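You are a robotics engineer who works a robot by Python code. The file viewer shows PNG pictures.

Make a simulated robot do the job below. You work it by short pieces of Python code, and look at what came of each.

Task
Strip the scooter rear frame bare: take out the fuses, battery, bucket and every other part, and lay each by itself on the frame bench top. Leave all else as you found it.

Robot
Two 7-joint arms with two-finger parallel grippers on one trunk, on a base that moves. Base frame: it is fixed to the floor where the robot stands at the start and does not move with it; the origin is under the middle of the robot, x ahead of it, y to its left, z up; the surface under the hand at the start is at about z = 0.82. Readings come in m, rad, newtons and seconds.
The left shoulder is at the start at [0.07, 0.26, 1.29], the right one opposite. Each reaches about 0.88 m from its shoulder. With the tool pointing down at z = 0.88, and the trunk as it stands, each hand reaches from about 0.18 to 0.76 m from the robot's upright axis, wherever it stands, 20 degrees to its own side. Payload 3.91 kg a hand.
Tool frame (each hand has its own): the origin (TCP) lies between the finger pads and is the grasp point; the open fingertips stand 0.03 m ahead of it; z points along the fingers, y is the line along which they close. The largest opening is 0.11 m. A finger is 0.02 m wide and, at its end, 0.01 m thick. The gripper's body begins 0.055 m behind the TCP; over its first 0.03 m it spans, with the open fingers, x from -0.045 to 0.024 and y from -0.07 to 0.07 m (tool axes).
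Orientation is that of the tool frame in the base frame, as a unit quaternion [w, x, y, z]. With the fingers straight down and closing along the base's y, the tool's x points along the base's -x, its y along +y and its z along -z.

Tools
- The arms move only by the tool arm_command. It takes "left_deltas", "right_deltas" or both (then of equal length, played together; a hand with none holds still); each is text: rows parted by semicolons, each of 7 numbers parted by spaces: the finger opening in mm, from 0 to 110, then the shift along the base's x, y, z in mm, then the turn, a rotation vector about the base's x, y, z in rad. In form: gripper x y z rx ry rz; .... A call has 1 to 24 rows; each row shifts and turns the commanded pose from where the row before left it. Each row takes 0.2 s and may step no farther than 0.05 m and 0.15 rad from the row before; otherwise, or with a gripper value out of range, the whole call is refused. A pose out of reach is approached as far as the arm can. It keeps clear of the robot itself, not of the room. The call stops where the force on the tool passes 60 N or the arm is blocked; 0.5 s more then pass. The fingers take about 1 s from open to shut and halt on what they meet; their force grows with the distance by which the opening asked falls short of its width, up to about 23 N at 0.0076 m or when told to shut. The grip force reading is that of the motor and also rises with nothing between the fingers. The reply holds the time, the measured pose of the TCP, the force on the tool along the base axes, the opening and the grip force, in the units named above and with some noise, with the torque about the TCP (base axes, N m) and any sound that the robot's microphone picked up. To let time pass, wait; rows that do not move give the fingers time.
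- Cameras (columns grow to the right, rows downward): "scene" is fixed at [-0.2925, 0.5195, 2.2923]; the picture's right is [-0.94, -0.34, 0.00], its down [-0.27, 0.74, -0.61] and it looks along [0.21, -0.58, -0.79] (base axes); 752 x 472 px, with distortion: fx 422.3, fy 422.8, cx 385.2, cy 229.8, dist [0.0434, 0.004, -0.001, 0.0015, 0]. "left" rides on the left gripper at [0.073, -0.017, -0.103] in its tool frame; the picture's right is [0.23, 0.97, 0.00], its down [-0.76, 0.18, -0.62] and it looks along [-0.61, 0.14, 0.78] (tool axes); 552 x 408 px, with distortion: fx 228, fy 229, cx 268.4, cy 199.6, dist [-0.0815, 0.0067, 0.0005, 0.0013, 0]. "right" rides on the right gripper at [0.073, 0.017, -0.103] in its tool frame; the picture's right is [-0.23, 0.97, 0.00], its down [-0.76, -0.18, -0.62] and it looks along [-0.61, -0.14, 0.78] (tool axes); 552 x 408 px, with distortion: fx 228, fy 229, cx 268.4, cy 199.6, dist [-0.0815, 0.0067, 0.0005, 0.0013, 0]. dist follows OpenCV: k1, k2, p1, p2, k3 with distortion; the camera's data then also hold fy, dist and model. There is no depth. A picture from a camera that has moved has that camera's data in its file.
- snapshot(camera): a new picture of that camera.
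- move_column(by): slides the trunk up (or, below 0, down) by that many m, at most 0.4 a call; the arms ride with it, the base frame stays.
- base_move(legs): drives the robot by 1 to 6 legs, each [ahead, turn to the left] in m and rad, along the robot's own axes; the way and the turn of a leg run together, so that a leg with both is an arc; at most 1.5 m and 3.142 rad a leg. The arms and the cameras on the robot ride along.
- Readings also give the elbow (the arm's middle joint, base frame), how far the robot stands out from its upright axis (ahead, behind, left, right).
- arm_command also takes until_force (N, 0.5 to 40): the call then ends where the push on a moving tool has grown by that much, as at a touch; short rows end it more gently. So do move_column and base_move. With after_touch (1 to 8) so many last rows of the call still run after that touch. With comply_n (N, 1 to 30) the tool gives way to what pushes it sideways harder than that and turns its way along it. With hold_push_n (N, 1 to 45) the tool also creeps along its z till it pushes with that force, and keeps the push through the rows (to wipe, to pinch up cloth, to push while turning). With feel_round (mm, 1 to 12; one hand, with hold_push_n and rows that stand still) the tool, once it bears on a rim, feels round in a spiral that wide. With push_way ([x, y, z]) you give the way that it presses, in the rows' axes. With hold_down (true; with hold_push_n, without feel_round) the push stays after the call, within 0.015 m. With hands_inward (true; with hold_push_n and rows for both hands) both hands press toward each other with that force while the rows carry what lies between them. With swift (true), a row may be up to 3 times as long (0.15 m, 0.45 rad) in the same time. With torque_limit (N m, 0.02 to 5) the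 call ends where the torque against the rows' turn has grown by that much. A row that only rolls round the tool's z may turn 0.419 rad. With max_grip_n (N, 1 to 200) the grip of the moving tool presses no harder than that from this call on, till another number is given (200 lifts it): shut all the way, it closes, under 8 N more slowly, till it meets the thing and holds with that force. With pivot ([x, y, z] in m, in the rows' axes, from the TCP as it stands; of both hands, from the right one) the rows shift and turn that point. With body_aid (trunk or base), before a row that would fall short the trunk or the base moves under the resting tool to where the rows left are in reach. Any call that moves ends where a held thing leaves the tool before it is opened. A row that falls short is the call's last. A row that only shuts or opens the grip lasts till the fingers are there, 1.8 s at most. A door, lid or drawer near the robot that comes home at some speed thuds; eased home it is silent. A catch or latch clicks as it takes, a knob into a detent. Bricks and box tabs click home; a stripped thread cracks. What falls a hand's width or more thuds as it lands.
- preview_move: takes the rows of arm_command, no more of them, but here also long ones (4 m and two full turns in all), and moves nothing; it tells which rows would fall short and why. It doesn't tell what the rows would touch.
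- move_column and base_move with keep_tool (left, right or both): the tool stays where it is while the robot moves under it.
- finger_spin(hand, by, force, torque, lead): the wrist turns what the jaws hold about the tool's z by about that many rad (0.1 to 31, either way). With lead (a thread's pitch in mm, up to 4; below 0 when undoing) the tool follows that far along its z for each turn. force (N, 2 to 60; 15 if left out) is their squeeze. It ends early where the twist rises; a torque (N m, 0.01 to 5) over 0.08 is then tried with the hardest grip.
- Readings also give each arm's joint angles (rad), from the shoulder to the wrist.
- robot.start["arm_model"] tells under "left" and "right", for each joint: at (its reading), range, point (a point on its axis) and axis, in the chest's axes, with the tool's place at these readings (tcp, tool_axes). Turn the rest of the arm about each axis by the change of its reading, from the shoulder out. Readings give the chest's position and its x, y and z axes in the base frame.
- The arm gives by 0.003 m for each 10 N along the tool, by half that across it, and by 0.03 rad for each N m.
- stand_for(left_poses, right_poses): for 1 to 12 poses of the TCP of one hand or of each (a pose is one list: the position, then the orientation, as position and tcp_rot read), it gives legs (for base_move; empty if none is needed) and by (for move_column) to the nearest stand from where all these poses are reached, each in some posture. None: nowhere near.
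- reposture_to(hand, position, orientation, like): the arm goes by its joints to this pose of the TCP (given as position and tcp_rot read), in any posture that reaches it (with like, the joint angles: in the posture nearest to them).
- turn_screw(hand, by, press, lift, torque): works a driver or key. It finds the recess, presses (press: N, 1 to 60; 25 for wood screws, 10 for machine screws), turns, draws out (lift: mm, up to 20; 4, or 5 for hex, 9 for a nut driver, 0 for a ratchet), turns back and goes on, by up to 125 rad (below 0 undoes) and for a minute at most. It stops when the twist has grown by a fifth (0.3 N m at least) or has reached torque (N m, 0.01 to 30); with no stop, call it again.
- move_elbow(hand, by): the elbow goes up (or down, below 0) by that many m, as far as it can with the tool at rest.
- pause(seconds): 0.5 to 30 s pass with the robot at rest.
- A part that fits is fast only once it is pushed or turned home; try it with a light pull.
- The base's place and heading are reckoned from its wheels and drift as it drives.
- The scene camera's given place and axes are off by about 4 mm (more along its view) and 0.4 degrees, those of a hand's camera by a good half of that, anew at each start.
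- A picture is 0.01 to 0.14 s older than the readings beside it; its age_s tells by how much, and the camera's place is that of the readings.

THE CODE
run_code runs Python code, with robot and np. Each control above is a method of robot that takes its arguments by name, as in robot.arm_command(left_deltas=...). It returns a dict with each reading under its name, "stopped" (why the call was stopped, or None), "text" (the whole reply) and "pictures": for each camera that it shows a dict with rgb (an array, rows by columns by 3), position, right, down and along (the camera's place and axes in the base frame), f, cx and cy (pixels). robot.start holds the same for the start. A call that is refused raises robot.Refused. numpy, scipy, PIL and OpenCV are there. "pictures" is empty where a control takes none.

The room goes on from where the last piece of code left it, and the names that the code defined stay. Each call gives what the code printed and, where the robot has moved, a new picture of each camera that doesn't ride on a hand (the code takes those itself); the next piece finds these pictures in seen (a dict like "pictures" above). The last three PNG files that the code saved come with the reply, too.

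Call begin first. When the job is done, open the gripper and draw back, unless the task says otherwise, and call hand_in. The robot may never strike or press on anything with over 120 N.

Request:
begin()

```text
The code runs in /workdir/runs/start0.
time_s: 0.0
left_position: [0.6, 0.2549, 1.213]
left_tcp_rot: [0.0, 0.0, 1.0, 0.0]
left_wrist_force: [0.3, -0.5, 0.2]
left_ft_torque: [0.0, 0.03, 0.03]
left_width: 0.1101
left_grasp_force: 0.1
left_joint angles: [2.14, 0.367, -2.072, 1.302, -1.459, 0.579, 2.403]
left_elbow: [0.3862, 0.3709, 1.4742]
right_position: [0.5843, -0.2431, 1.1268]
right_tcp_rot: [0.0, 0.0, 1.0, 0.0]
right_wrist_force: [0.8, 0.3, -0.1]
right_ft_torque: [-0.03, -0.01, 0.01]
right_width: 0.1099
right_grasp_force: 0.0
right_joint angles: [1.929, 0.457, -1.88, 1.47, -1.459, 0.333, 2.553]
right_elbow: [0.4036, -0.4003, 1.405]
trunk travel left (down, up): [-0.8, 0.14]
robot x, y, heading: [0.0005, 0.0052, 0.0]
stands out: [0.654, 0.284, 0.454, 0.479]
chest position: [0.0009, 0.0008, 1.2897]
chest axes: [[1.0, 0.0, -0.0002], [0.0, 1.0, 0.0], [0.0002, 0.0, 1.0]]
at 0 s; pictures: scene
```

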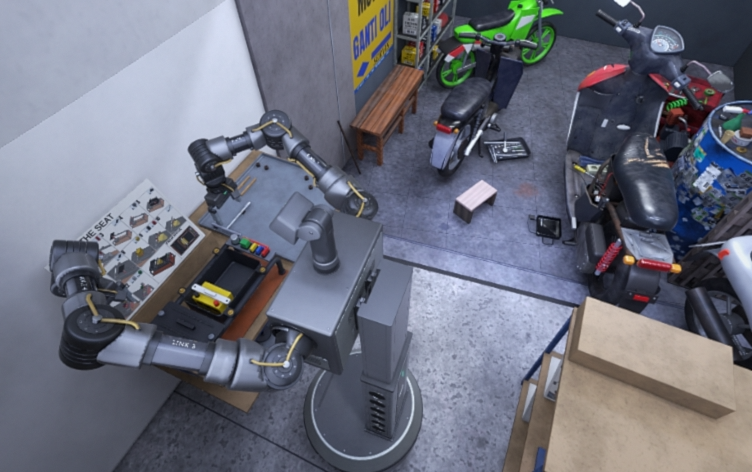

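```python
from PIL import Image
import cv2
def save(p,name,scale=1):
    im=Image.fromarray(p['rgb'] if isinstance(p,dict) else p)
    if scale!=1: im=im.resize((int(im.width*scale),int(im.height*scale)),Image.LANCZOS)
    im.save(name)
print(robot.start.keys())
for c in ['left','right']:
    r=robot.snapshot(camera=c)
    print(r['text'])
    p=r['pictures'][c]
    print({k:v for k,v in p.items() if k!='rgb'})
    save(p,c+'.png',2)
s=robot.start['pictures']['scene']
print({k:v for k,v in s.items() if k!='rgb'})
save(s['rgb'][130:420,40:340],'sc.png',4)
print(robot.start['arm_model'])
```

```text
dict_keys(['stopped', 'text', 'time_s', 'left_position', 'left_tcp_rot', 'left_wrist_force', 'left_ft_torque', 'left_width', 'left_grasp_force', 'left_joint angles', 'left_elbow', 'right_position', 'right_tcp_rot', 'right_wrist_force', 'right_ft_torque', 'right_width', 'right_grasp_force', 'right_joint angles', 'right_elbow', 'trunk travel left (down, up)', 'robot x, y, heading', 'stands out', 'chest position', 'chest axes', 'pictures', 'arm_model'])
taken
{'position': array([0.5286, 0.2387, 1.3162]), 'right': array([-0.2279,  0.9736, -0.0015]), 'down': array([0.7612, 0.1791, 0.6232]), 'along': array([ 0.6071,  0.1409, -0.7821]), 'f': 228.0, 'cx': 268.4, 'cy': 199.6, 'fy': 229.0, 'dist': array([-0.0815,  0.0067,  0.0005,  0.0013,  0.    ]), 'model': 'radial', 'age_s': 0.132}
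taken
{'position': array([ 0.5111, -0.2261,  1.2299]), 'right': array([ 2.288e-01,  9.734e-01, -5.000e-04]), 'down': array([ 0.7624, -0.1789,  0.6219]), 'along': array([ 0.6053, -0.1427, -0.7832]), 'f': 228.0, 'cx': 268.4, 'cy': 199.6, 'fy': 229.0, 'dist': array([-0.0815,  0.0067,  0.0005,  0.0013,  0.    ]), 'model': 'radial', 'age_s': 0.116}
{'position': array([-0.2925,  0.5195,  2.2923]), 'right': array([-0.9415, -0.337 ,  0.    ]), 'down': array([-0.2664,  0.7443, -0.6124]), 'along': array([ 0.2064, -0.5766, -0.7905]), 'f': 422.3, 'cx': 385.2, 'cy': 229.8, 'fy': 422.8, 'dist': array([ 0.0434,  0.004 , -0.001 ,  0.0015,  0.    ]), 'model': 'radial', 'age_s': 0.116}
{'left': {'at': [2.14047, 0.36704, -2.07188, 1.30167, -1.45997, 0.5798, 2.40245], 'range': [[-1.15192, 2.96706], [-0.40143, 2.56563], [-2.56563, 2.56563], [0.03491, 2.51327], [-1.46608, 1.46608], [-2.00713, 2.00713], [-3.00197, 3.00197]], 'point': [[0.0697, 0.1878, 0.0001], [0.0697, 0.2602, 0.0001], [0.1589, 0.3009, 0.0573], [0.3834, 0.3705, 0.1834], [0.5683, 0.227, 0.179], [0.5997, 0.2556, 0.1141], [0.5997, 0.2556, 0.0591]], 'axis': [[0.0, -1.0, 0.0], [-0.5396, 0.0, 0.8419], [-0.7859, -0.3588, -0.5036], [0.3281, 0.4484, -0.8314], [-0.6182, -0.5636, -0.5479], [-0.6736, 0.7391, -0.0003], [-0.0002, 0.0001, 1.0]], 'slides': [False, False, False, False, False, False, False], 'tcp': [0.5997, 0.2556, -0.0759], 'tool_axes': [[-1.0, 0.0, -0.0002], [0.0, 1.0, -0.0001], [0.0002, -0.0001, -1.0]]}, 'right': {'at': [1.92929, 0.45675, -1.8792, 1.46992, -1.45997, 0.33318, 2.55289], 'range': [[-1.15192, 2.96706], [-0.40143, 2.56563], [-2.56563, 2.56563], [0.03491, 2.51327], [-1.46608, 1.46608], [-2.00713, 2.00713], [-3.00197, 3.00197]], 'point': [[0.0697, -0.1878, 0.0001], [0.0697, -0.2601, 0.0001], [0.1651, -0.3102, 0.0359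], [0.4032, -0.4005, 0.1151], [0.5627, -0.2296, 0.101], [0.5838, -0.2437, 0.0278], [0.5838, -0.2437, -0.0272]], 'axis': [[0.0, -1.0, 0.0], [0.3511, 0.0, -0.9363], [0.8404, -0.441, 0.3151], [-0.2092, 0.2725, 0.9392], [0.7858, -0.5248, 0.3273], [0.5553, 0.8316, 0.0002], [0.0003, 0.0, -1.0]], 'slides': [False, False, False, False, False, False, False], 'tcp': [0.5838, -0.2437, -0.1622], 'tool_axes': [[-1.0, 0.0, -0.0003], [0.0, 1.0, 0.0], [0.0003, 0.0, -1.0]]}}
at 0 s; pictures: left.png, right.png, sc.png
```

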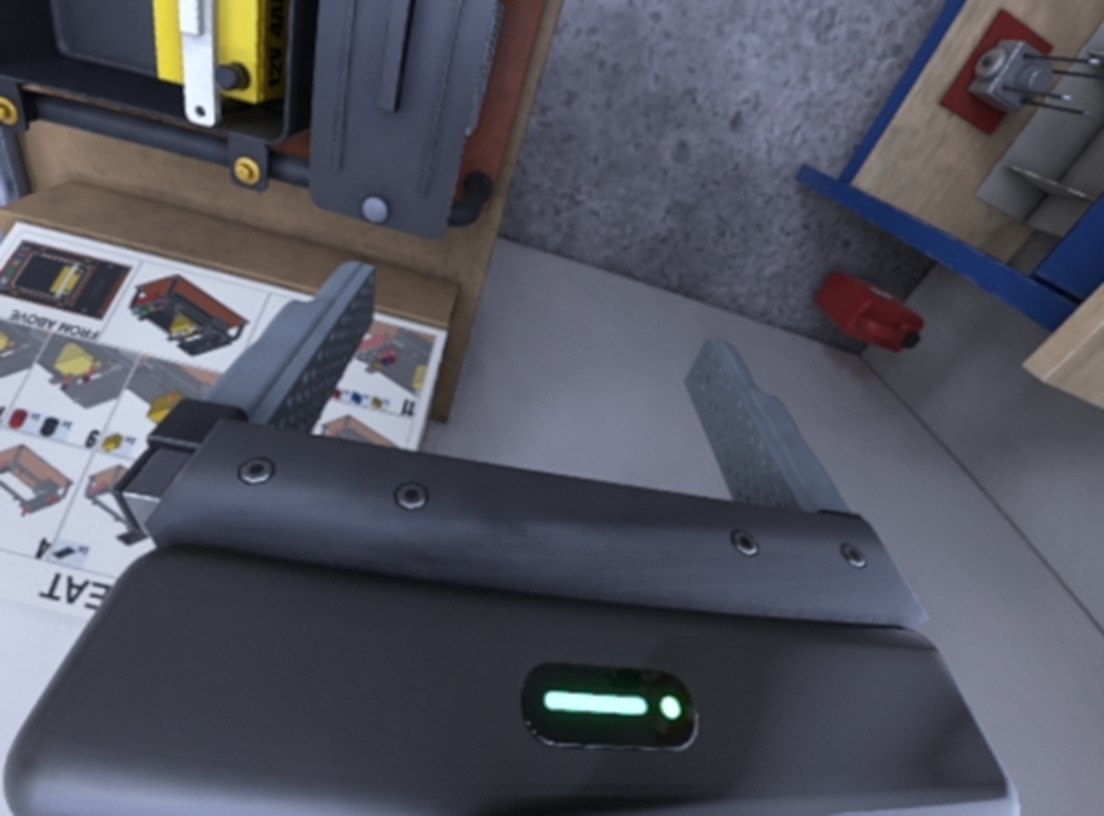

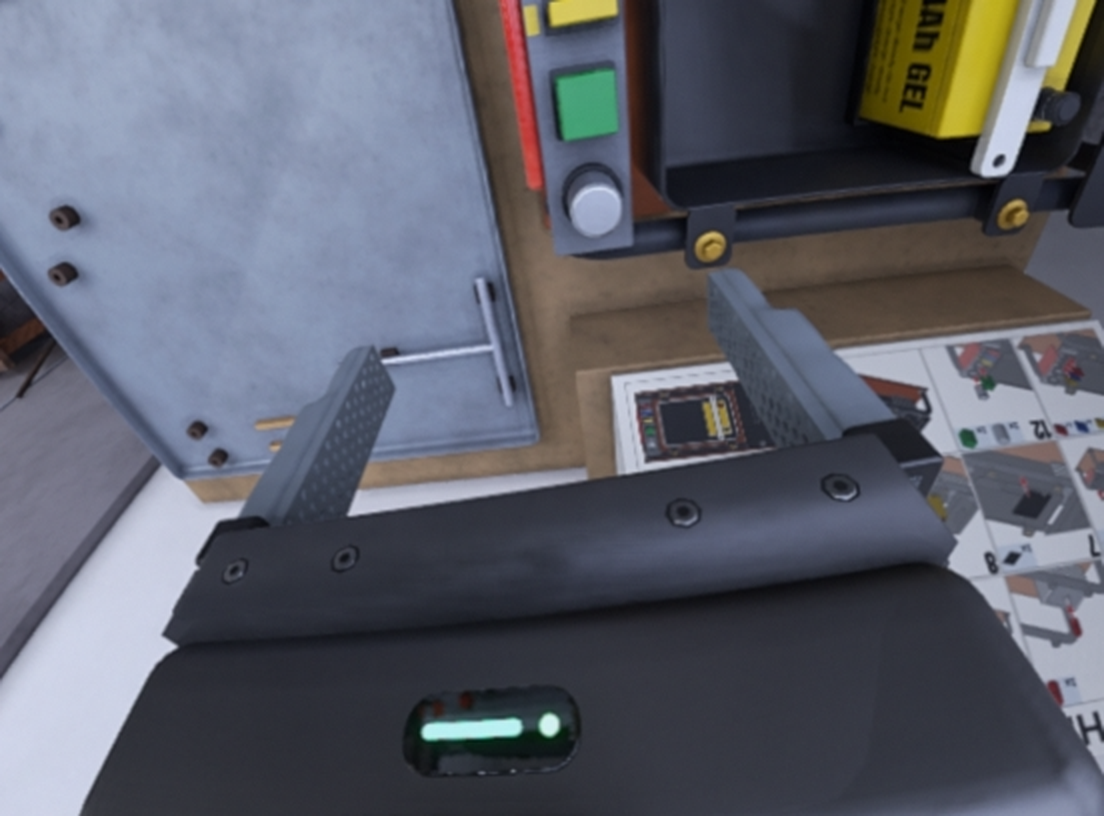

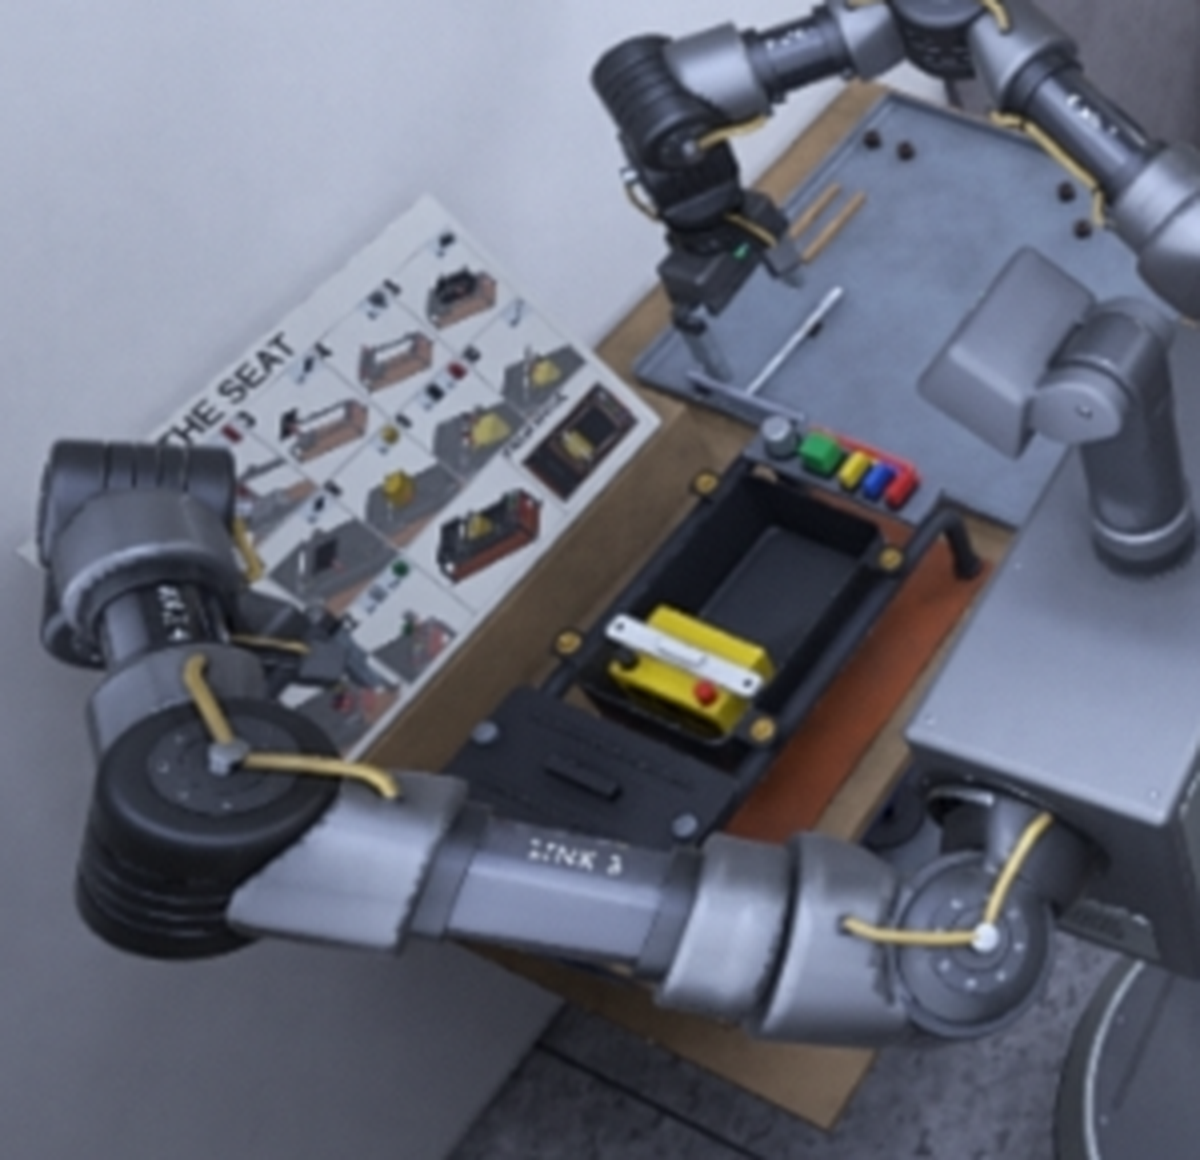

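```python
from scipy.spatial.transform import Rotation as Rot
import json
def q2R(q): return Rot.from_quat([q[1],q[2],q[3],q[0]]).as_matrix()
def R2q(R):
    x,y,z,w=Rot.from_matrix(R).as_quat(); return [float(w),float(x),float(y),float(z)]
def ray(p,u,v):
    K=np.array([[p['f'],0,p['cx']],[0,p['fy'],p['cy']],[0,0,1.]])
    n=cv2.undistortPointsIter(np.array([[[u,v]]],float),K,np.array(p['dist'],float),None,None,(cv2.TERM_CRITERIA_COUNT|cv2.TERM_CRITERIA_EPS,100,1e-9))[0,0]
    d=n[0]*np.array(p['right'])+n[1]*np.array(p['down'])+np.array(p['along'])
    return np.array(p['position']),d/np.linalg.norm(d)
def onz(p,u,v,z):
    o,d=ray(p,u,v); return o+d*(z-o[2])/d[2]
def proj(p,X):
    X=np.atleast_2d(np.array(X,float))-np.array(p['position'])
    c=np.stack([X@p['right'],X@p['down'],X@p['along']],1)
    x=c[:,0]/c[:,2];y=c[:,1]/c[:,2]
    k1,k2,p1,p2,k3=p['dist']; r2=x*x+y*y
    g=1+k1*r2+k2*r2*r2+k3*r2**3
    xd=x*g+2*p1*x*y+p2*(r2+2*x*x); yd=y*g+p1*(r2+2*y*y)+2*p2*x*y
    return np.stack([p['f']*xd+p['cx'],p['fy']*yd+p['cy']],1)
def tri(obs):
    A=np.zeros((3,3));b=np.zeros(3)
    for p,u,v in obs:
        o,d=ray(p,u,v);M=np.eye(3)-np.outer(d,d);A+=M;b+=M@o
    X=np.linalg.solve(A,b)
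    return X,[np.round(proj(p,X)[0]-[u,v],1) for p,u,v in obs]
P={}
def snap(c,name=None,scale=2,sv=True):
    r=robot.snapshot(camera=c); p=r['pictures'][c]
    if name: 
        P[name]=p
        if sv: save(p,name+'.png',scale)
    return p
P['L0']=snap('left');P['R0']=snap('right');P['S0']=s
np.set_printoptions(precision=4,suppress=True)
print('bolt far right',tri([(P['L0'],2/2,110/2),(P['R0'],710/2,246/2),(P['S0'],40+706/4,130+484/4)]))
print('bolt far left',tri([(P['L0'],246/2,171/2),(P['R0'],1014/2,213/2),(P['S0'],40+568/4,130+642/4)]))
print('cyl',tri([(P['R0'],594/2,207/2),(P['S0'],40+778/4,130+432/4)]))
print('poster corner',tri([(P['L0'],18/2,224/2),(P['R0'],612/2,376/2),(P['S0'],40+660/4,130+422/4)]))
print('tray corner',tri([(P['R0'],537/2,440/2),(P['S0'],40+634/4,130+376/4)]))
for n,(u,v) in dict(a=(832,1128),b=(870,80),c=(1020,525)).items():
    print(n,onz(P['S0'],40+u/4,130+v/4,0.82))
r=robot.pause(seconds=0.5); print(r['text'])
```

```text
bolt far right (array([ 0.6275, -0.1439,  0.962 ]), [array([3.5, 0.7]), array([ 2.2, -0.6]), array([ 0.7, -1.4])])
bolt far left (array([0.6431, 0.0463, 0.962 ]), [array([2.4, 0.7]), array([0.8, 0.2]), array([ 0.7, -0.8])])
cyl (array([ 0.5898, -0.2109,  0.9686]), [array([1. , 1.2]), array([ 0.5, -0. ])])
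poster corner (array([ 0.7404, -0.213 ,  0.9221]), [array([2.2, 0.1]), array([1.7, 0.2]), array([ 0.8, -1.1])])
tray corner (array([ 0.8973, -0.3164,  0.8063]), [array([ 0.2, -1.7]), array([-0.7, -0.8])])
a [0.2615 0.3086 0.82  ]
b [ 0.884  -0.8204  0.82  ]
c [ 0.3899 -0.2719  0.82  ]
time_s: 0.5
left_position: [0.6, 0.2548, 1.2131]
left_tcp_rot: [0.0, 0.0, 1.0, 0.0]
left_wrist_force: [1.2, 0.4, 0.6]
left_mean force: [0.0, 0.19, 0.04]
left_ft_torque: [0.03, 0.02, 0.0]
left_width: 0.1101
left_grasp_force: 0.0
left_joint angles: [2.14, 0.367, -2.072, 1.302, -1.459, 0.579, 2.403]
left_elbow: [0.3835, 0.369, 1.4743]
right_position: [0.5843, -0.243, 1.1267]
right_tcp_rot: [0.0, 0.0, 1.0, 0.0]
right_wrist_force: [0.9, -0.2, 0.1]
right_mean force: [-0.01, -0.06, 0.04]
right_ft_torque: [-0.03, -0.02, 0.0]
right_width: 0.1099
right_grasp_force: 0.1
right_joint angles: [1.929, 0.457, -1.88, 1.47, -1.459, 0.333, 2.553]
right_elbow: [0.4036, -0.4003, 1.405]
trunk travel left (down, up): [-0.8, 0.14]
robot x, y, heading: [0.0005, 0.0052, 0.0]
stands out: [0.654, 0.284, 0.454, 0.479]
chest position: [0.0009, 0.0008, 1.2897]
chest axes: [[1.0, 0.0, -0.0002], [0.0, 1.0, 0.0], [0.0002, 0.0, 1.0]]
at 1 s; pictures: scene
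```

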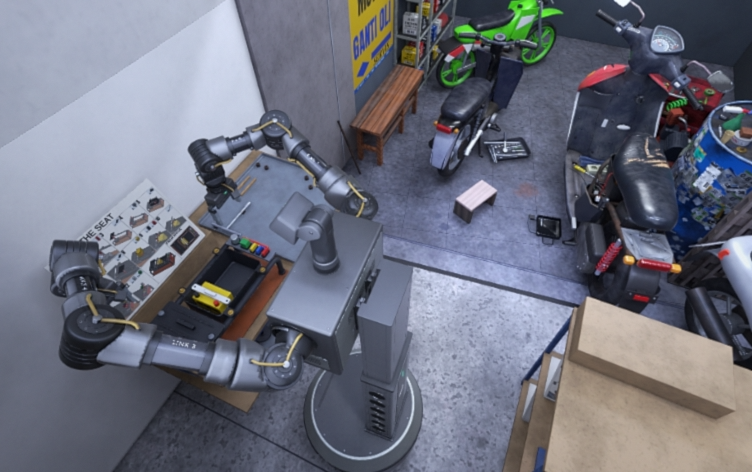

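```python
ST={'r':r}
GR={'left':110,'right':110}
def upd(r):
    if 'left_position' in r: ST['r']=r
    return r
def pose(h):
    r=ST['r']; return np.array(r[h+'_position']),q2R(r[h+'_tcp_rot'])
RD=np.diag([-1.,1,-1])
def Rz(a): return Rot.from_rotvec([0,0,np.radians(a)]).as_matrix()
def Ry(a): return Rot.from_rotvec([0,np.radians(a),0]).as_matrix()
def Rx(a): return Rot.from_rotvec([np.radians(a),0,0]).as_matrix()
def ori(yaw=0,tilt=0): return Rz(yaw)@Ry(-tilt)@RD
def fmt(rows): return '; '.join(' '.join('%.4f'%x for x in r) for r in rows)
def mkrows(p0,R0,p1,R1,g,step=0.04,rs=0.13,nmin=1):
    d=np.array(p1)-p0; w=Rot.from_matrix(R1@R0.T).as_rotvec()
    n=max(nmin,int(np.ceil(np.linalg.norm(d)/step)),int(np.ceil(np.linalg.norm(w)/rs)))
    return [[g,*(d*1000/n),*(w/n)] for i in range(n)]
def rep(h,r=None):
    r=r or ST['r']
    R=q2R(r[h+'_tcp_rot'])
    print(h,'pos',r[h+'_position'],'z',np.round(R[:,2],3),'y',np.round(R[:,1],3),'F',r.get(h+'_mean force',r[h+'_wrist_force']),'T',r[h+'_ft_torque'],'w',r[h+'_width'],'gf',r[h+'_grasp_force'],'stop',r['stopped'],'t',r['time_s'])
    known=('time_s','left_','right_','trunk travel','robot x','stands out','chest ')
    for l in r['text'].split('\n'):
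        if not l.startswith(known): print('   >>',l)
def cmd(h,rows,quiet=False,**kw):
    for i in range(0,len(rows),24):
        r=upd(robot.arm_command(**{h+'_deltas':fmt(rows[i:i+24])},**kw))
        GR[h]=rows[min(i+23,len(rows)-1)][0]
        if r['stopped']: break
    if not quiet or r['stopped']: rep(h,r)
    return r
def go(h,p=None,R=None,g=None,step=0.04,rs=0.13,nmin=1,hold=0,**kw):
    p0,R0=pose(h)
    p=p0 if p is None else p; R=R0 if R is None else R; g=GR[h] if g is None else g
    rows=mkrows(p0,R0,p,R,g,step,rs,nmin)+[[g,0,0,0,0,0,0]]*hold
    return cmd(h,rows,**kw)
def rel(h,d,g=None,step=0.04,hold=0,**kw):
    g=GR[h] if g is None else g
    n=max(1,int(np.ceil(np.linalg.norm(d)/step)))
    return cmd(h,[[g,*(np.array(d)*1000/n),0,0,0]]*n+[[g,0,0,0,0,0,0]]*hold,**kw)
def grip(h,g,n=1,**kw): return cmd(h,[[g,0,0,0,0,0,0]]*n,**kw)
def prev(h,p,R):
    p0,R0=pose(h)
    r=robot.preview_move(**{h+'_deltas':fmt(mkrows(p0,R0,p,R,GR[h],0.06,0.2))}); print(r['text']); return r
prev('right',[0.6,-0.05,1.2],ori(0,30))
```

```text
right hand would fall short: row 4 (row 4: joint 5, 7 at its end (1 is at the shoulder); short by 0.018 m and 0.052 rad; another posture of the arm reaches the last pose; with body_aid the robot looks for a place from which the rows are in reach)
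at 1 s; pictures: scene
```

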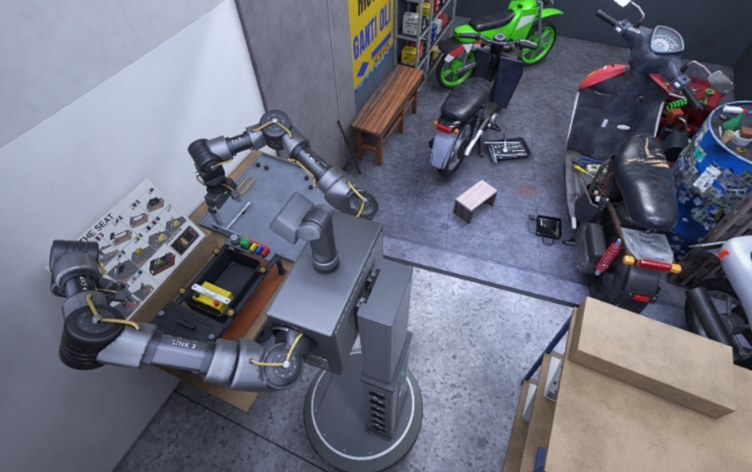

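```python
from scipy.optimize import least_squares
AM=robot.start['arm_model']
def fk(h,q,full=False):
    m=AM[h]; R=np.eye(3); t=np.zeros(3); pts=[]
    for i in range(7):
        a=np.array(m['axis'][i]); a=a/np.linalg.norm(a); p=np.array(m['point'][i])
        pts.append(R@p+t)
        Ri=Rot.from_rotvec(a*(q[i]-m['at'][i])).as_matrix()
        t=R@(p-Ri@p)+t; R=R@Ri
    tcp=R@np.array(m['tcp'])+t; Rt=R@np.array(m['tool_axes']).T
    if full: return tcp,Rt,pts
    return tcp,Rt
def chest():
    r=ST['r']; return np.array(r['chest position']),np.array(r['chest axes']).T
def ik(h,p,R,q0,cp=None,w=0.02):
    c,C=chest()
    if cp is not None: c=np.array(cp)
    pl=C.T@(np.array(p)-c); Rl=C.T@R
    rg=np.array(AM[h]['range']); mid=rg.mean(1); half=(rg[:,1]-rg[:,0])/2
    def f(q):
        t,Rt=fk(h,q)
        return np.r_[(t-pl)*10,Rot.from_matrix(Rt@Rl.T).as_rotvec()*2,w*((q-mid)/half)**3]
    s=least_squares(f,np.clip(q0,rg[:,0]+1e-3,rg[:,1]-1e-3),bounds=(rg[:,0],rg[:,1]),max_nfev=60)
    e=np.linalg.norm(f(s.x)[:6]); marg=np.min(np.minimum(s.x-rg[:,0],rg[:,1]-s.x))
    return s.x,e,marg,C@fk(h,s.x,True)[2][3]+c
def iks(h,p,R,n=12,cp=None,pr=True):
    rg=np.array(AM[h]['range']); out=[]; rng=np.random.default_rng(0)
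    for i in range(n):
        q0=np.array(ST['r'][h+'_joint angles']) if i==0 else rng.uniform(rg[:,0],rg[:,1])
        q,e,m,el=ik(h,p,R,q0,cp)
        if e<0.01 and not any(np.abs(q-o[0]).max()<0.3 for o in out): out.append((q,m,el))
    if pr:
        for q,m,el in out: print('  q',np.round(q,2),'marg %.2f'%m,'elbow',np.round(el,2))
    return out
for h in ['left','right']:
    print(fk(h,ST['r'][h+'_joint angles'])[0]+chest()[0])
for yaw in [0,90,180,-90]:
    print('right yaw',yaw); iks('right',[0.55,-0.15,1.0],ori(yaw,0))
print('view'); iks('right',[0.6,-0.05,1.2],ori(0,30))
```

```text
[0.6008 0.2563 1.2135]
[ 0.5848 -0.243   1.1272]
right yaw 0
  q [ 1.76  0.29 -2.01  1.6  -1.18  0.17  2.87] marg 0.13 elbow [ 0.44 -0.34  1.35]
right yaw 90
  q [ 1.81  0.27 -2.1   1.62 -1.1   0.21  1.33] marg 0.36 elbow [ 0.44 -0.34  1.36]
right yaw 180
  q [ 1.81  0.27 -2.1   1.62 -1.1   0.21 -0.24] marg 0.37 elbow [ 0.44 -0.34  1.36]
right yaw -90
  q [ 1.81  0.27 -2.11  1.62 -1.09  0.21 -1.8 ] marg 0.38 elbow [ 0.44 -0.33  1.36]
view
  q [ 2.35 -0.02 -2.3   1.72 -0.82  0.16 -3.  ] marg 0.00 elbow [ 0.35 -0.23  1.54]
at 1 s; pictures: none, as the robot has not moved
```

```python
def ori2(yaw,tilt,az=0): return Rz(az)@Ry(-tilt)@Rz(yaw-az)@RD
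iks('right',[0.62,-0.08,1.19],ori2(180,60),n=3)
go('right',[0.56,-0.2,1.2],ori(90))
go('right',[0.56,-0.15,1.2],ori(179))
go('right',[0.62,-0.06,1.19],ori2(180,60),hold=2)
snap('right','R1')
```

```text
right pos [0.5596, -0.1994, 1.2008] z [ 0.001 -0.001 -1.   ] y [-1.    -0.003 -0.001] F [-0.5, -0.4, -0.5] T [-0.01, 0.02, 0.02] w 0.1099 gf 0.1 stop None t 3.5
   >> right joints allow a turn about the tool's z of: [1.745, -4.363]
right pos [0.5594, -0.1506, 1.1994] z [-0.002 -0.006 -1.   ] y [-0.014 -1.     0.006] F [0.2, -0.1, 0.5] T [-0.03, 0.0, -0.01] w 0.1099 gf 0.2 stop None t 6.3
   >> right joints allow a turn about the tool's z of: [3.316, -2.967]
right pos [0.6204, -0.0607, 1.1892] z [ 0.866  0.006 -0.5  ] y [-0.    -1.    -0.012] F [0.21, 0.15, 0.21] T [0.04, 0.0, 0.01] w 0.1099 gf 0.0 stop None t 9.0
   >> right joints allow a turn about the tool's z of: [2.618, -3.491]
at 9 s; pictures: scene, R1.png
```

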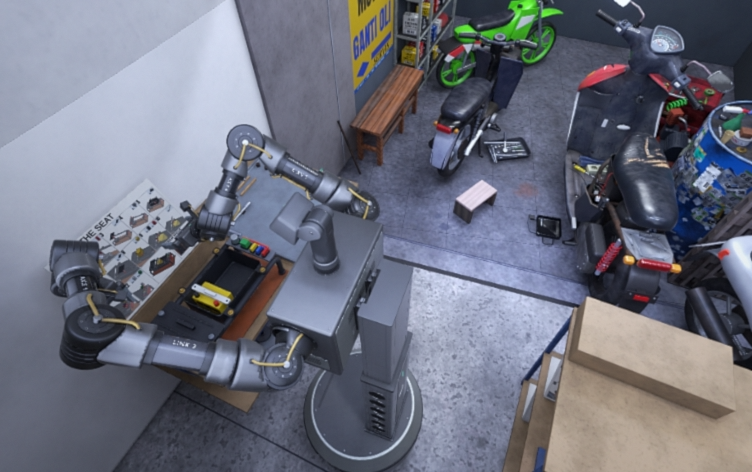

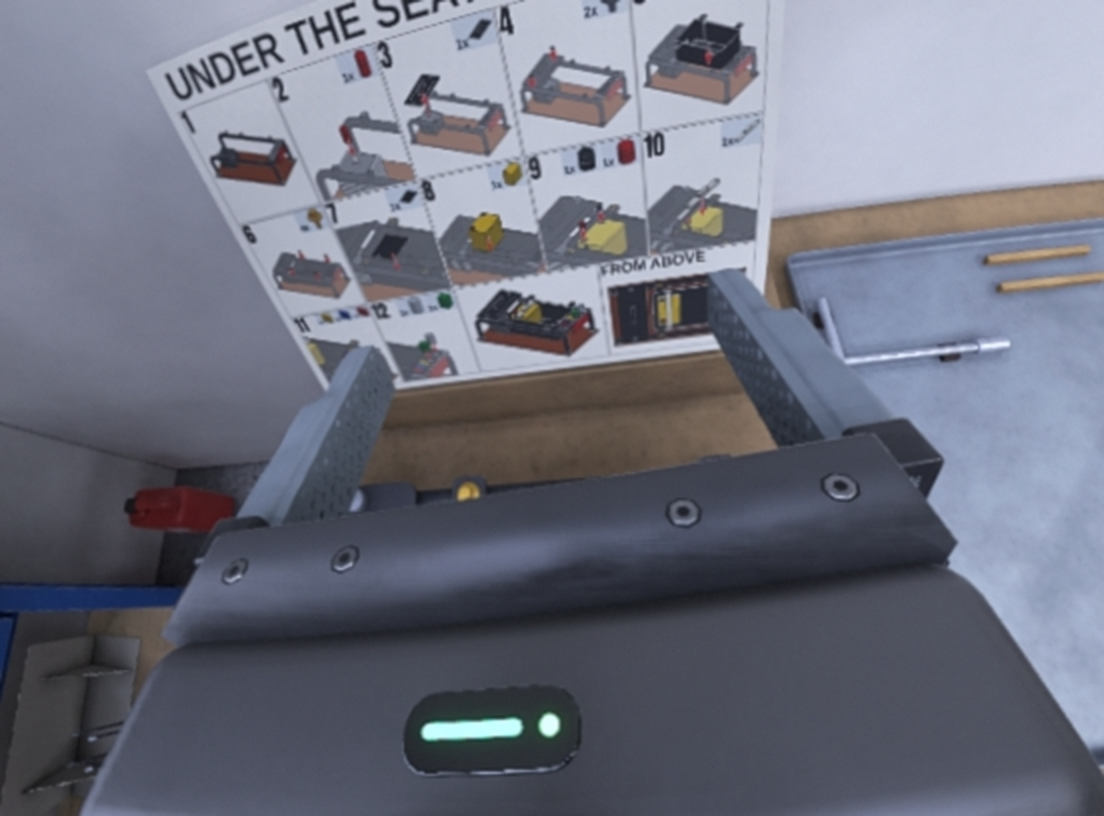

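```python
print('TL',tri([(P['R1'],147/2,70/2),(P['S0'],40+18/4,130+552/4)]))
print('BR',tri([(P['R1'],765/2,345/2),(P['R0'],612/2,376/2),(P['S0'],40+660/4,130+422/4)]))
print('5 bucket',tri([(P['R1'],708/2,42/2),(P['S0'],40+456/4,130+284/4)]))
print('8 batt',tri([(P['R1'],485/2,230/2),(P['L0'],165/2,405/2),(P['S0'],40+398/4,130+488/4)]))
print('12 green',tri([(P['R1'],445/2,301/2),(P['R0'],968/2,438/2),(P['S0'],40+400/4,130+568/4)]))
print('9 red',tri([(P['R1'],626/2,152/2),(P['L0'],18/2,418/2),(P['S0'],40+457/4,130+371/4)]))
print('T socket end',tri([(P['R1'],1008/2,346/2),(P['S0'],40+840/4,130+290/4)]))
print('T junction',tri([(P['R1'],840/2,360/2),(P['R0'],494/2,347/2)]))
print('stick',tri([(P['R1'],986/2,260/2),(P['R0'],278/2,447/2)]))
```

```text
TL (array([0.9256, 0.1959, 1.1786]), [array([0. , 0.1]), array([-0. , -0.1])])
BR (array([ 0.7374, -0.215 ,  0.9224]), [array([-4.7, -1.6]), array([ 0.4, -1. ]), array([ 1.8, -1.3])])
5 bucket (array([ 0.8707, -0.1855,  1.1059]), [array([-1.2,  1.1]), array([ 0.1, -0.5])])
8 batt (array([ 0.822 , -0.0091,  1.0396]), [array([-1.2, -0.3]), array([2.3, 1.1]), array([ 1.6, -0.8])])
12 green (array([0.8052, 0.0451, 0.9917]), [array([-1.6, -2.2]), array([-0.8, -1.4]), array([ 0.8, -0. ])])
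9 red (array([ 0.8322, -0.1204,  1.0713]), [array([-2.3, -1.2]), array([ 1.7, -0.4]), array([ 1.2, -0.8])])
T socket end (array([ 0.7118, -0.472 ,  0.855 ]), [array([-1.1,  0.8]), array([-0.1, -0.5])])
T junction (array([ 0.7398, -0.3242,  0.8342]), [array([ 0.3, -0.6]), array([ 0.3, -0.7])])
stick (array([ 0.855 , -0.6309,  0.7759]), [array([21. , -4.2]), array([16.4, -5. ])])
at 9 s; pictures: none, as the robot has not moved
```

```python
go('left',[0.5,0.42,1.22],quiet=True)
for i,y in enumerate([-0.13,-0.02,0.09]):
    go('right',[0.735,y,1.085],ori2(180,70),hold=2)
    snap('right','Rp%d'%i,sv=False)
def rectify(p,O,U,V,w,hh,res):
    uu,vv=np.meshgrid(np.arange(0,w,res),np.arange(0,hh,res))
    X=np.array(O)+uu[...,None]*np.array(U)+vv[...,None]*np.array(V)
    m=proj(p,X.reshape(-1,3)).reshape(*uu.shape,2).astype(np.float32)
    return cv2.remap(p['rgb'],m[...,0],m[...,1],cv2.INTER_CUBIC)
for i in range(3): save(P['Rp%d'%i]['rgb'][:270],'Rp%d.png'%i,3)
```

```text
right pos [0.7361, -0.1299, 1.0827] z [ 0.94  -0.004 -0.341] y [-0.002 -1.     0.006] F [0.61, 0.36, -0.05] T [0.0, 0.0, -0.02] w 0.1099 gf 0.1 stop None t 13.2
   >> right joints allow a turn about the tool's z of: [5.76, -2.967]
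right pos [0.7328, -0.0201, 1.0847] z [ 0.941  0.    -0.339] y [-0.    -1.    -0.003] F [0.38, 0.33, -0.43] T [0.0, -0.02, 0.02] w 0.1099 gf 0.0 stop None t 14.5
   >> right joints allow a turn about the tool's z of: [5.411, -3.142]
right pos [0.7369, 0.091, 1.0869] z [ 0.939  0.    -0.344] y [ 0. -1.  0.] F [0.47, 0.74, 0.1] T [-0.01, -0.01, 0.01] w 0.1099 gf 0.1 stop None t 15.8
   >> right joints allow a turn about the tool's z of: [4.538, -2.967]
at 16 s; pictures: scene, Rp0.png, Rp1.png, Rp2.png
```

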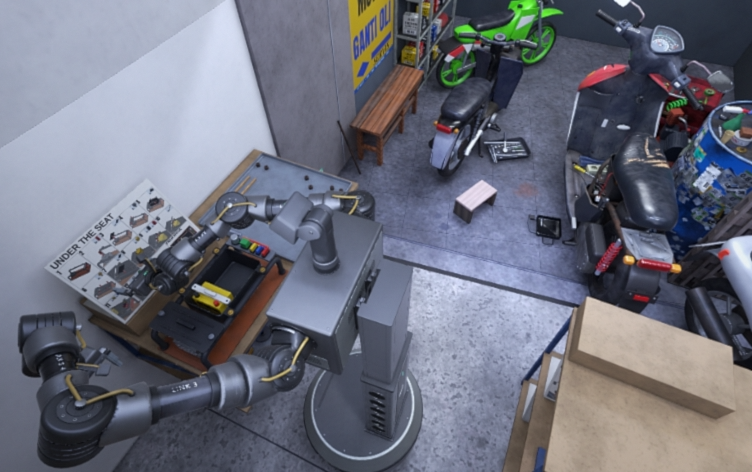

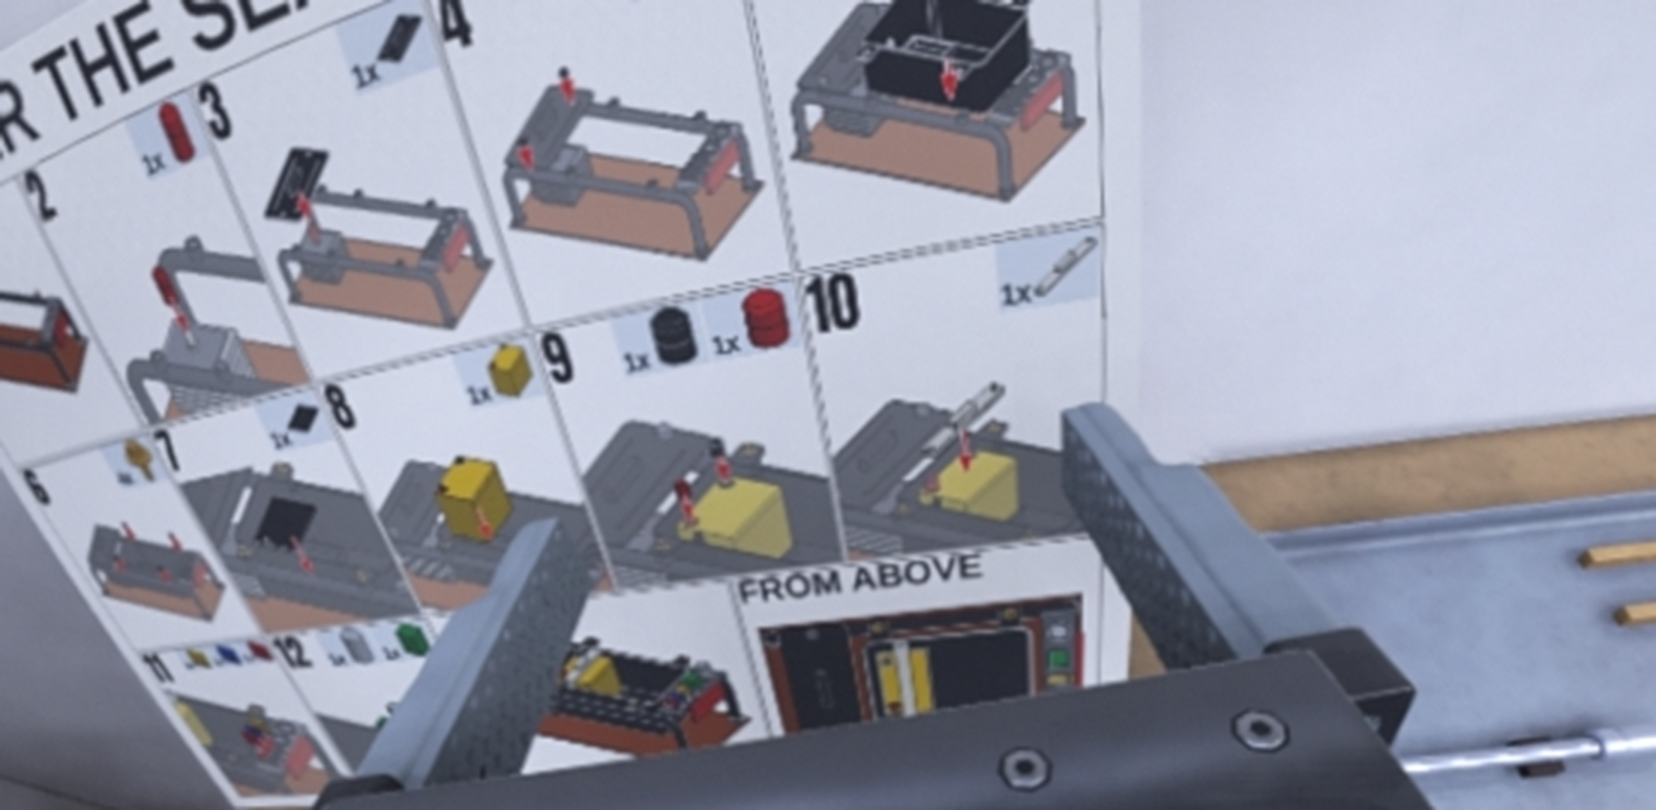

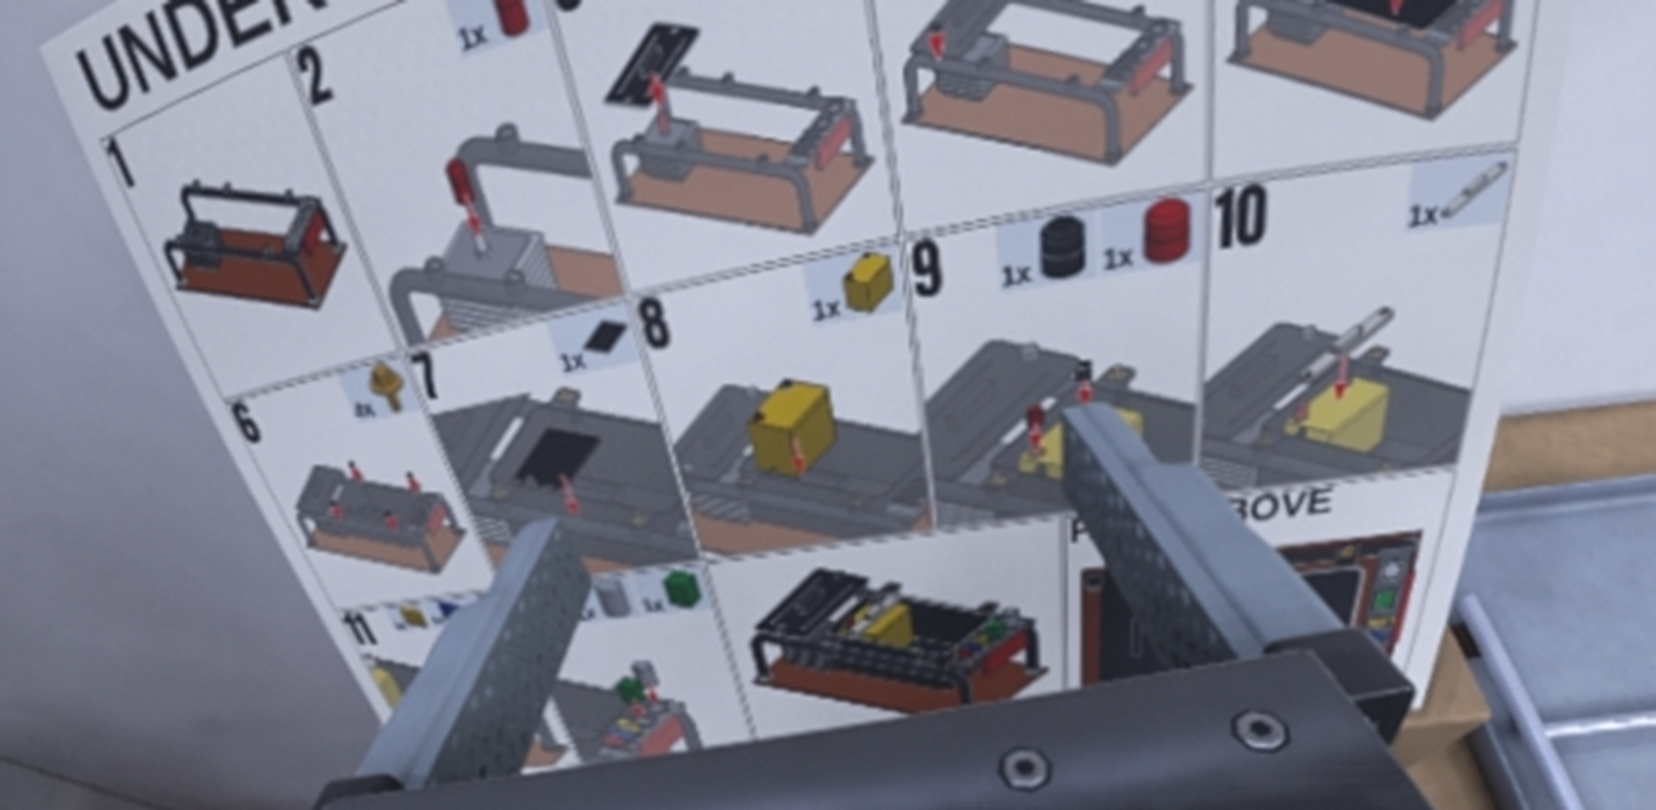

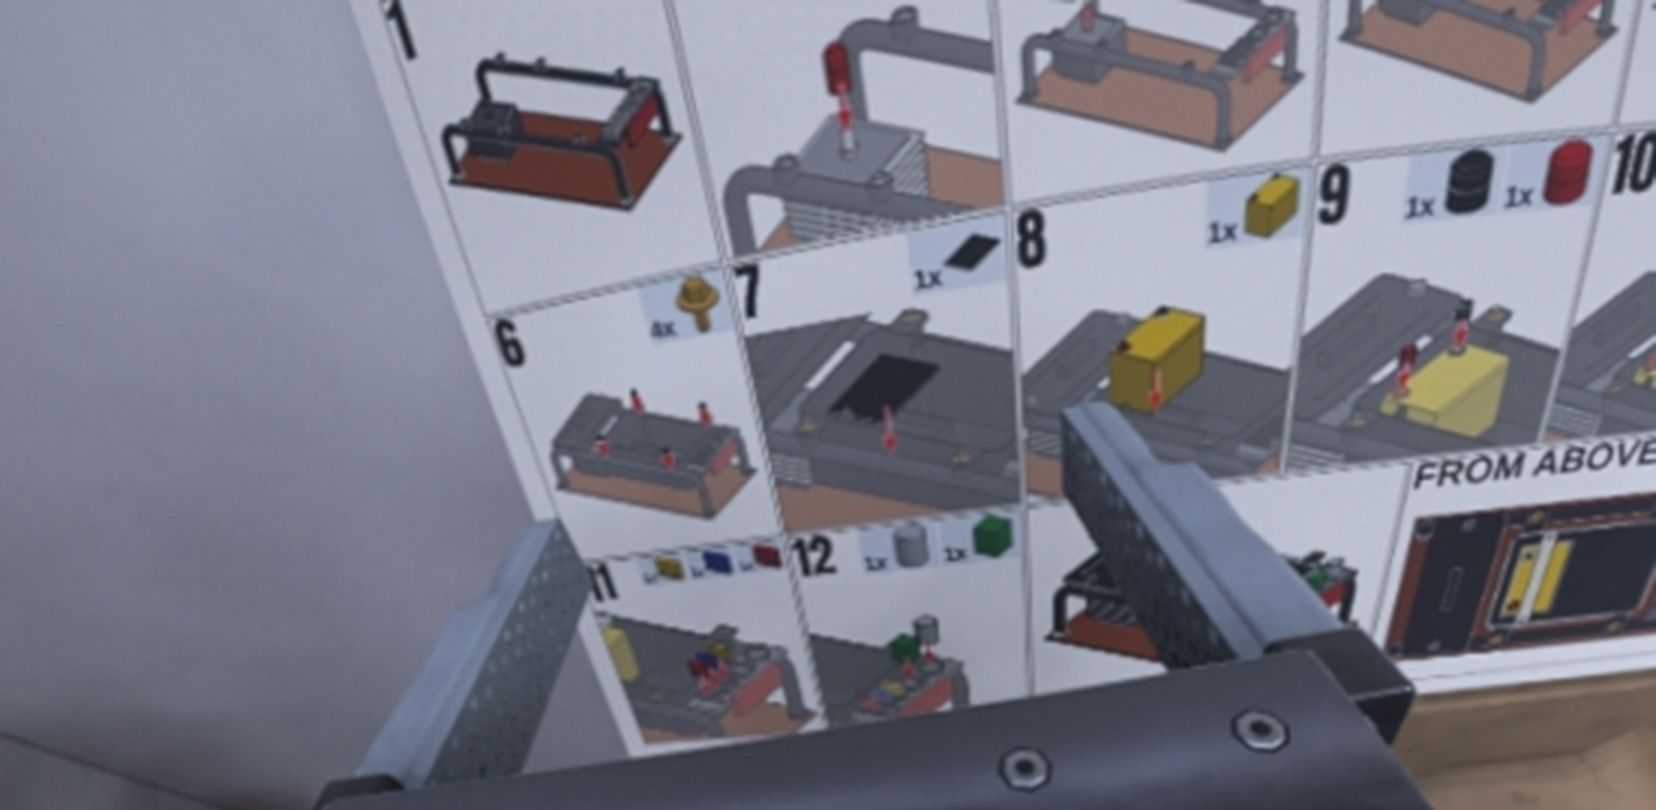

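```python
go('right',[0.80,0.07,1.14],ori2(180,75),hold=2,quiet=True)
snap('right','Rp3',sv=False)
go('right',[0.81,-0.13,1.15],ori2(180,75),hold=2)
snap('right','Rp4',sv=False)
for i in (3,4): save(P['Rp%d'%i]['rgb'][:270],'Rp%d.png'%i,3)
```

```text
right pos [0.8106, -0.1297, 1.1507] z [ 0.965  0.001 -0.261] y [ 0.002 -1.     0.001] F [-0.05, -0.06, 0.11] T [-0.01, 0.0, 0.02] w 0.1099 gf 0.1 stop None t 18.7
   >> right joints allow a turn about the tool's z of: [5.411, -2.793]
at 19 s; pictures: scene, Rp3.png, Rp4.png
```

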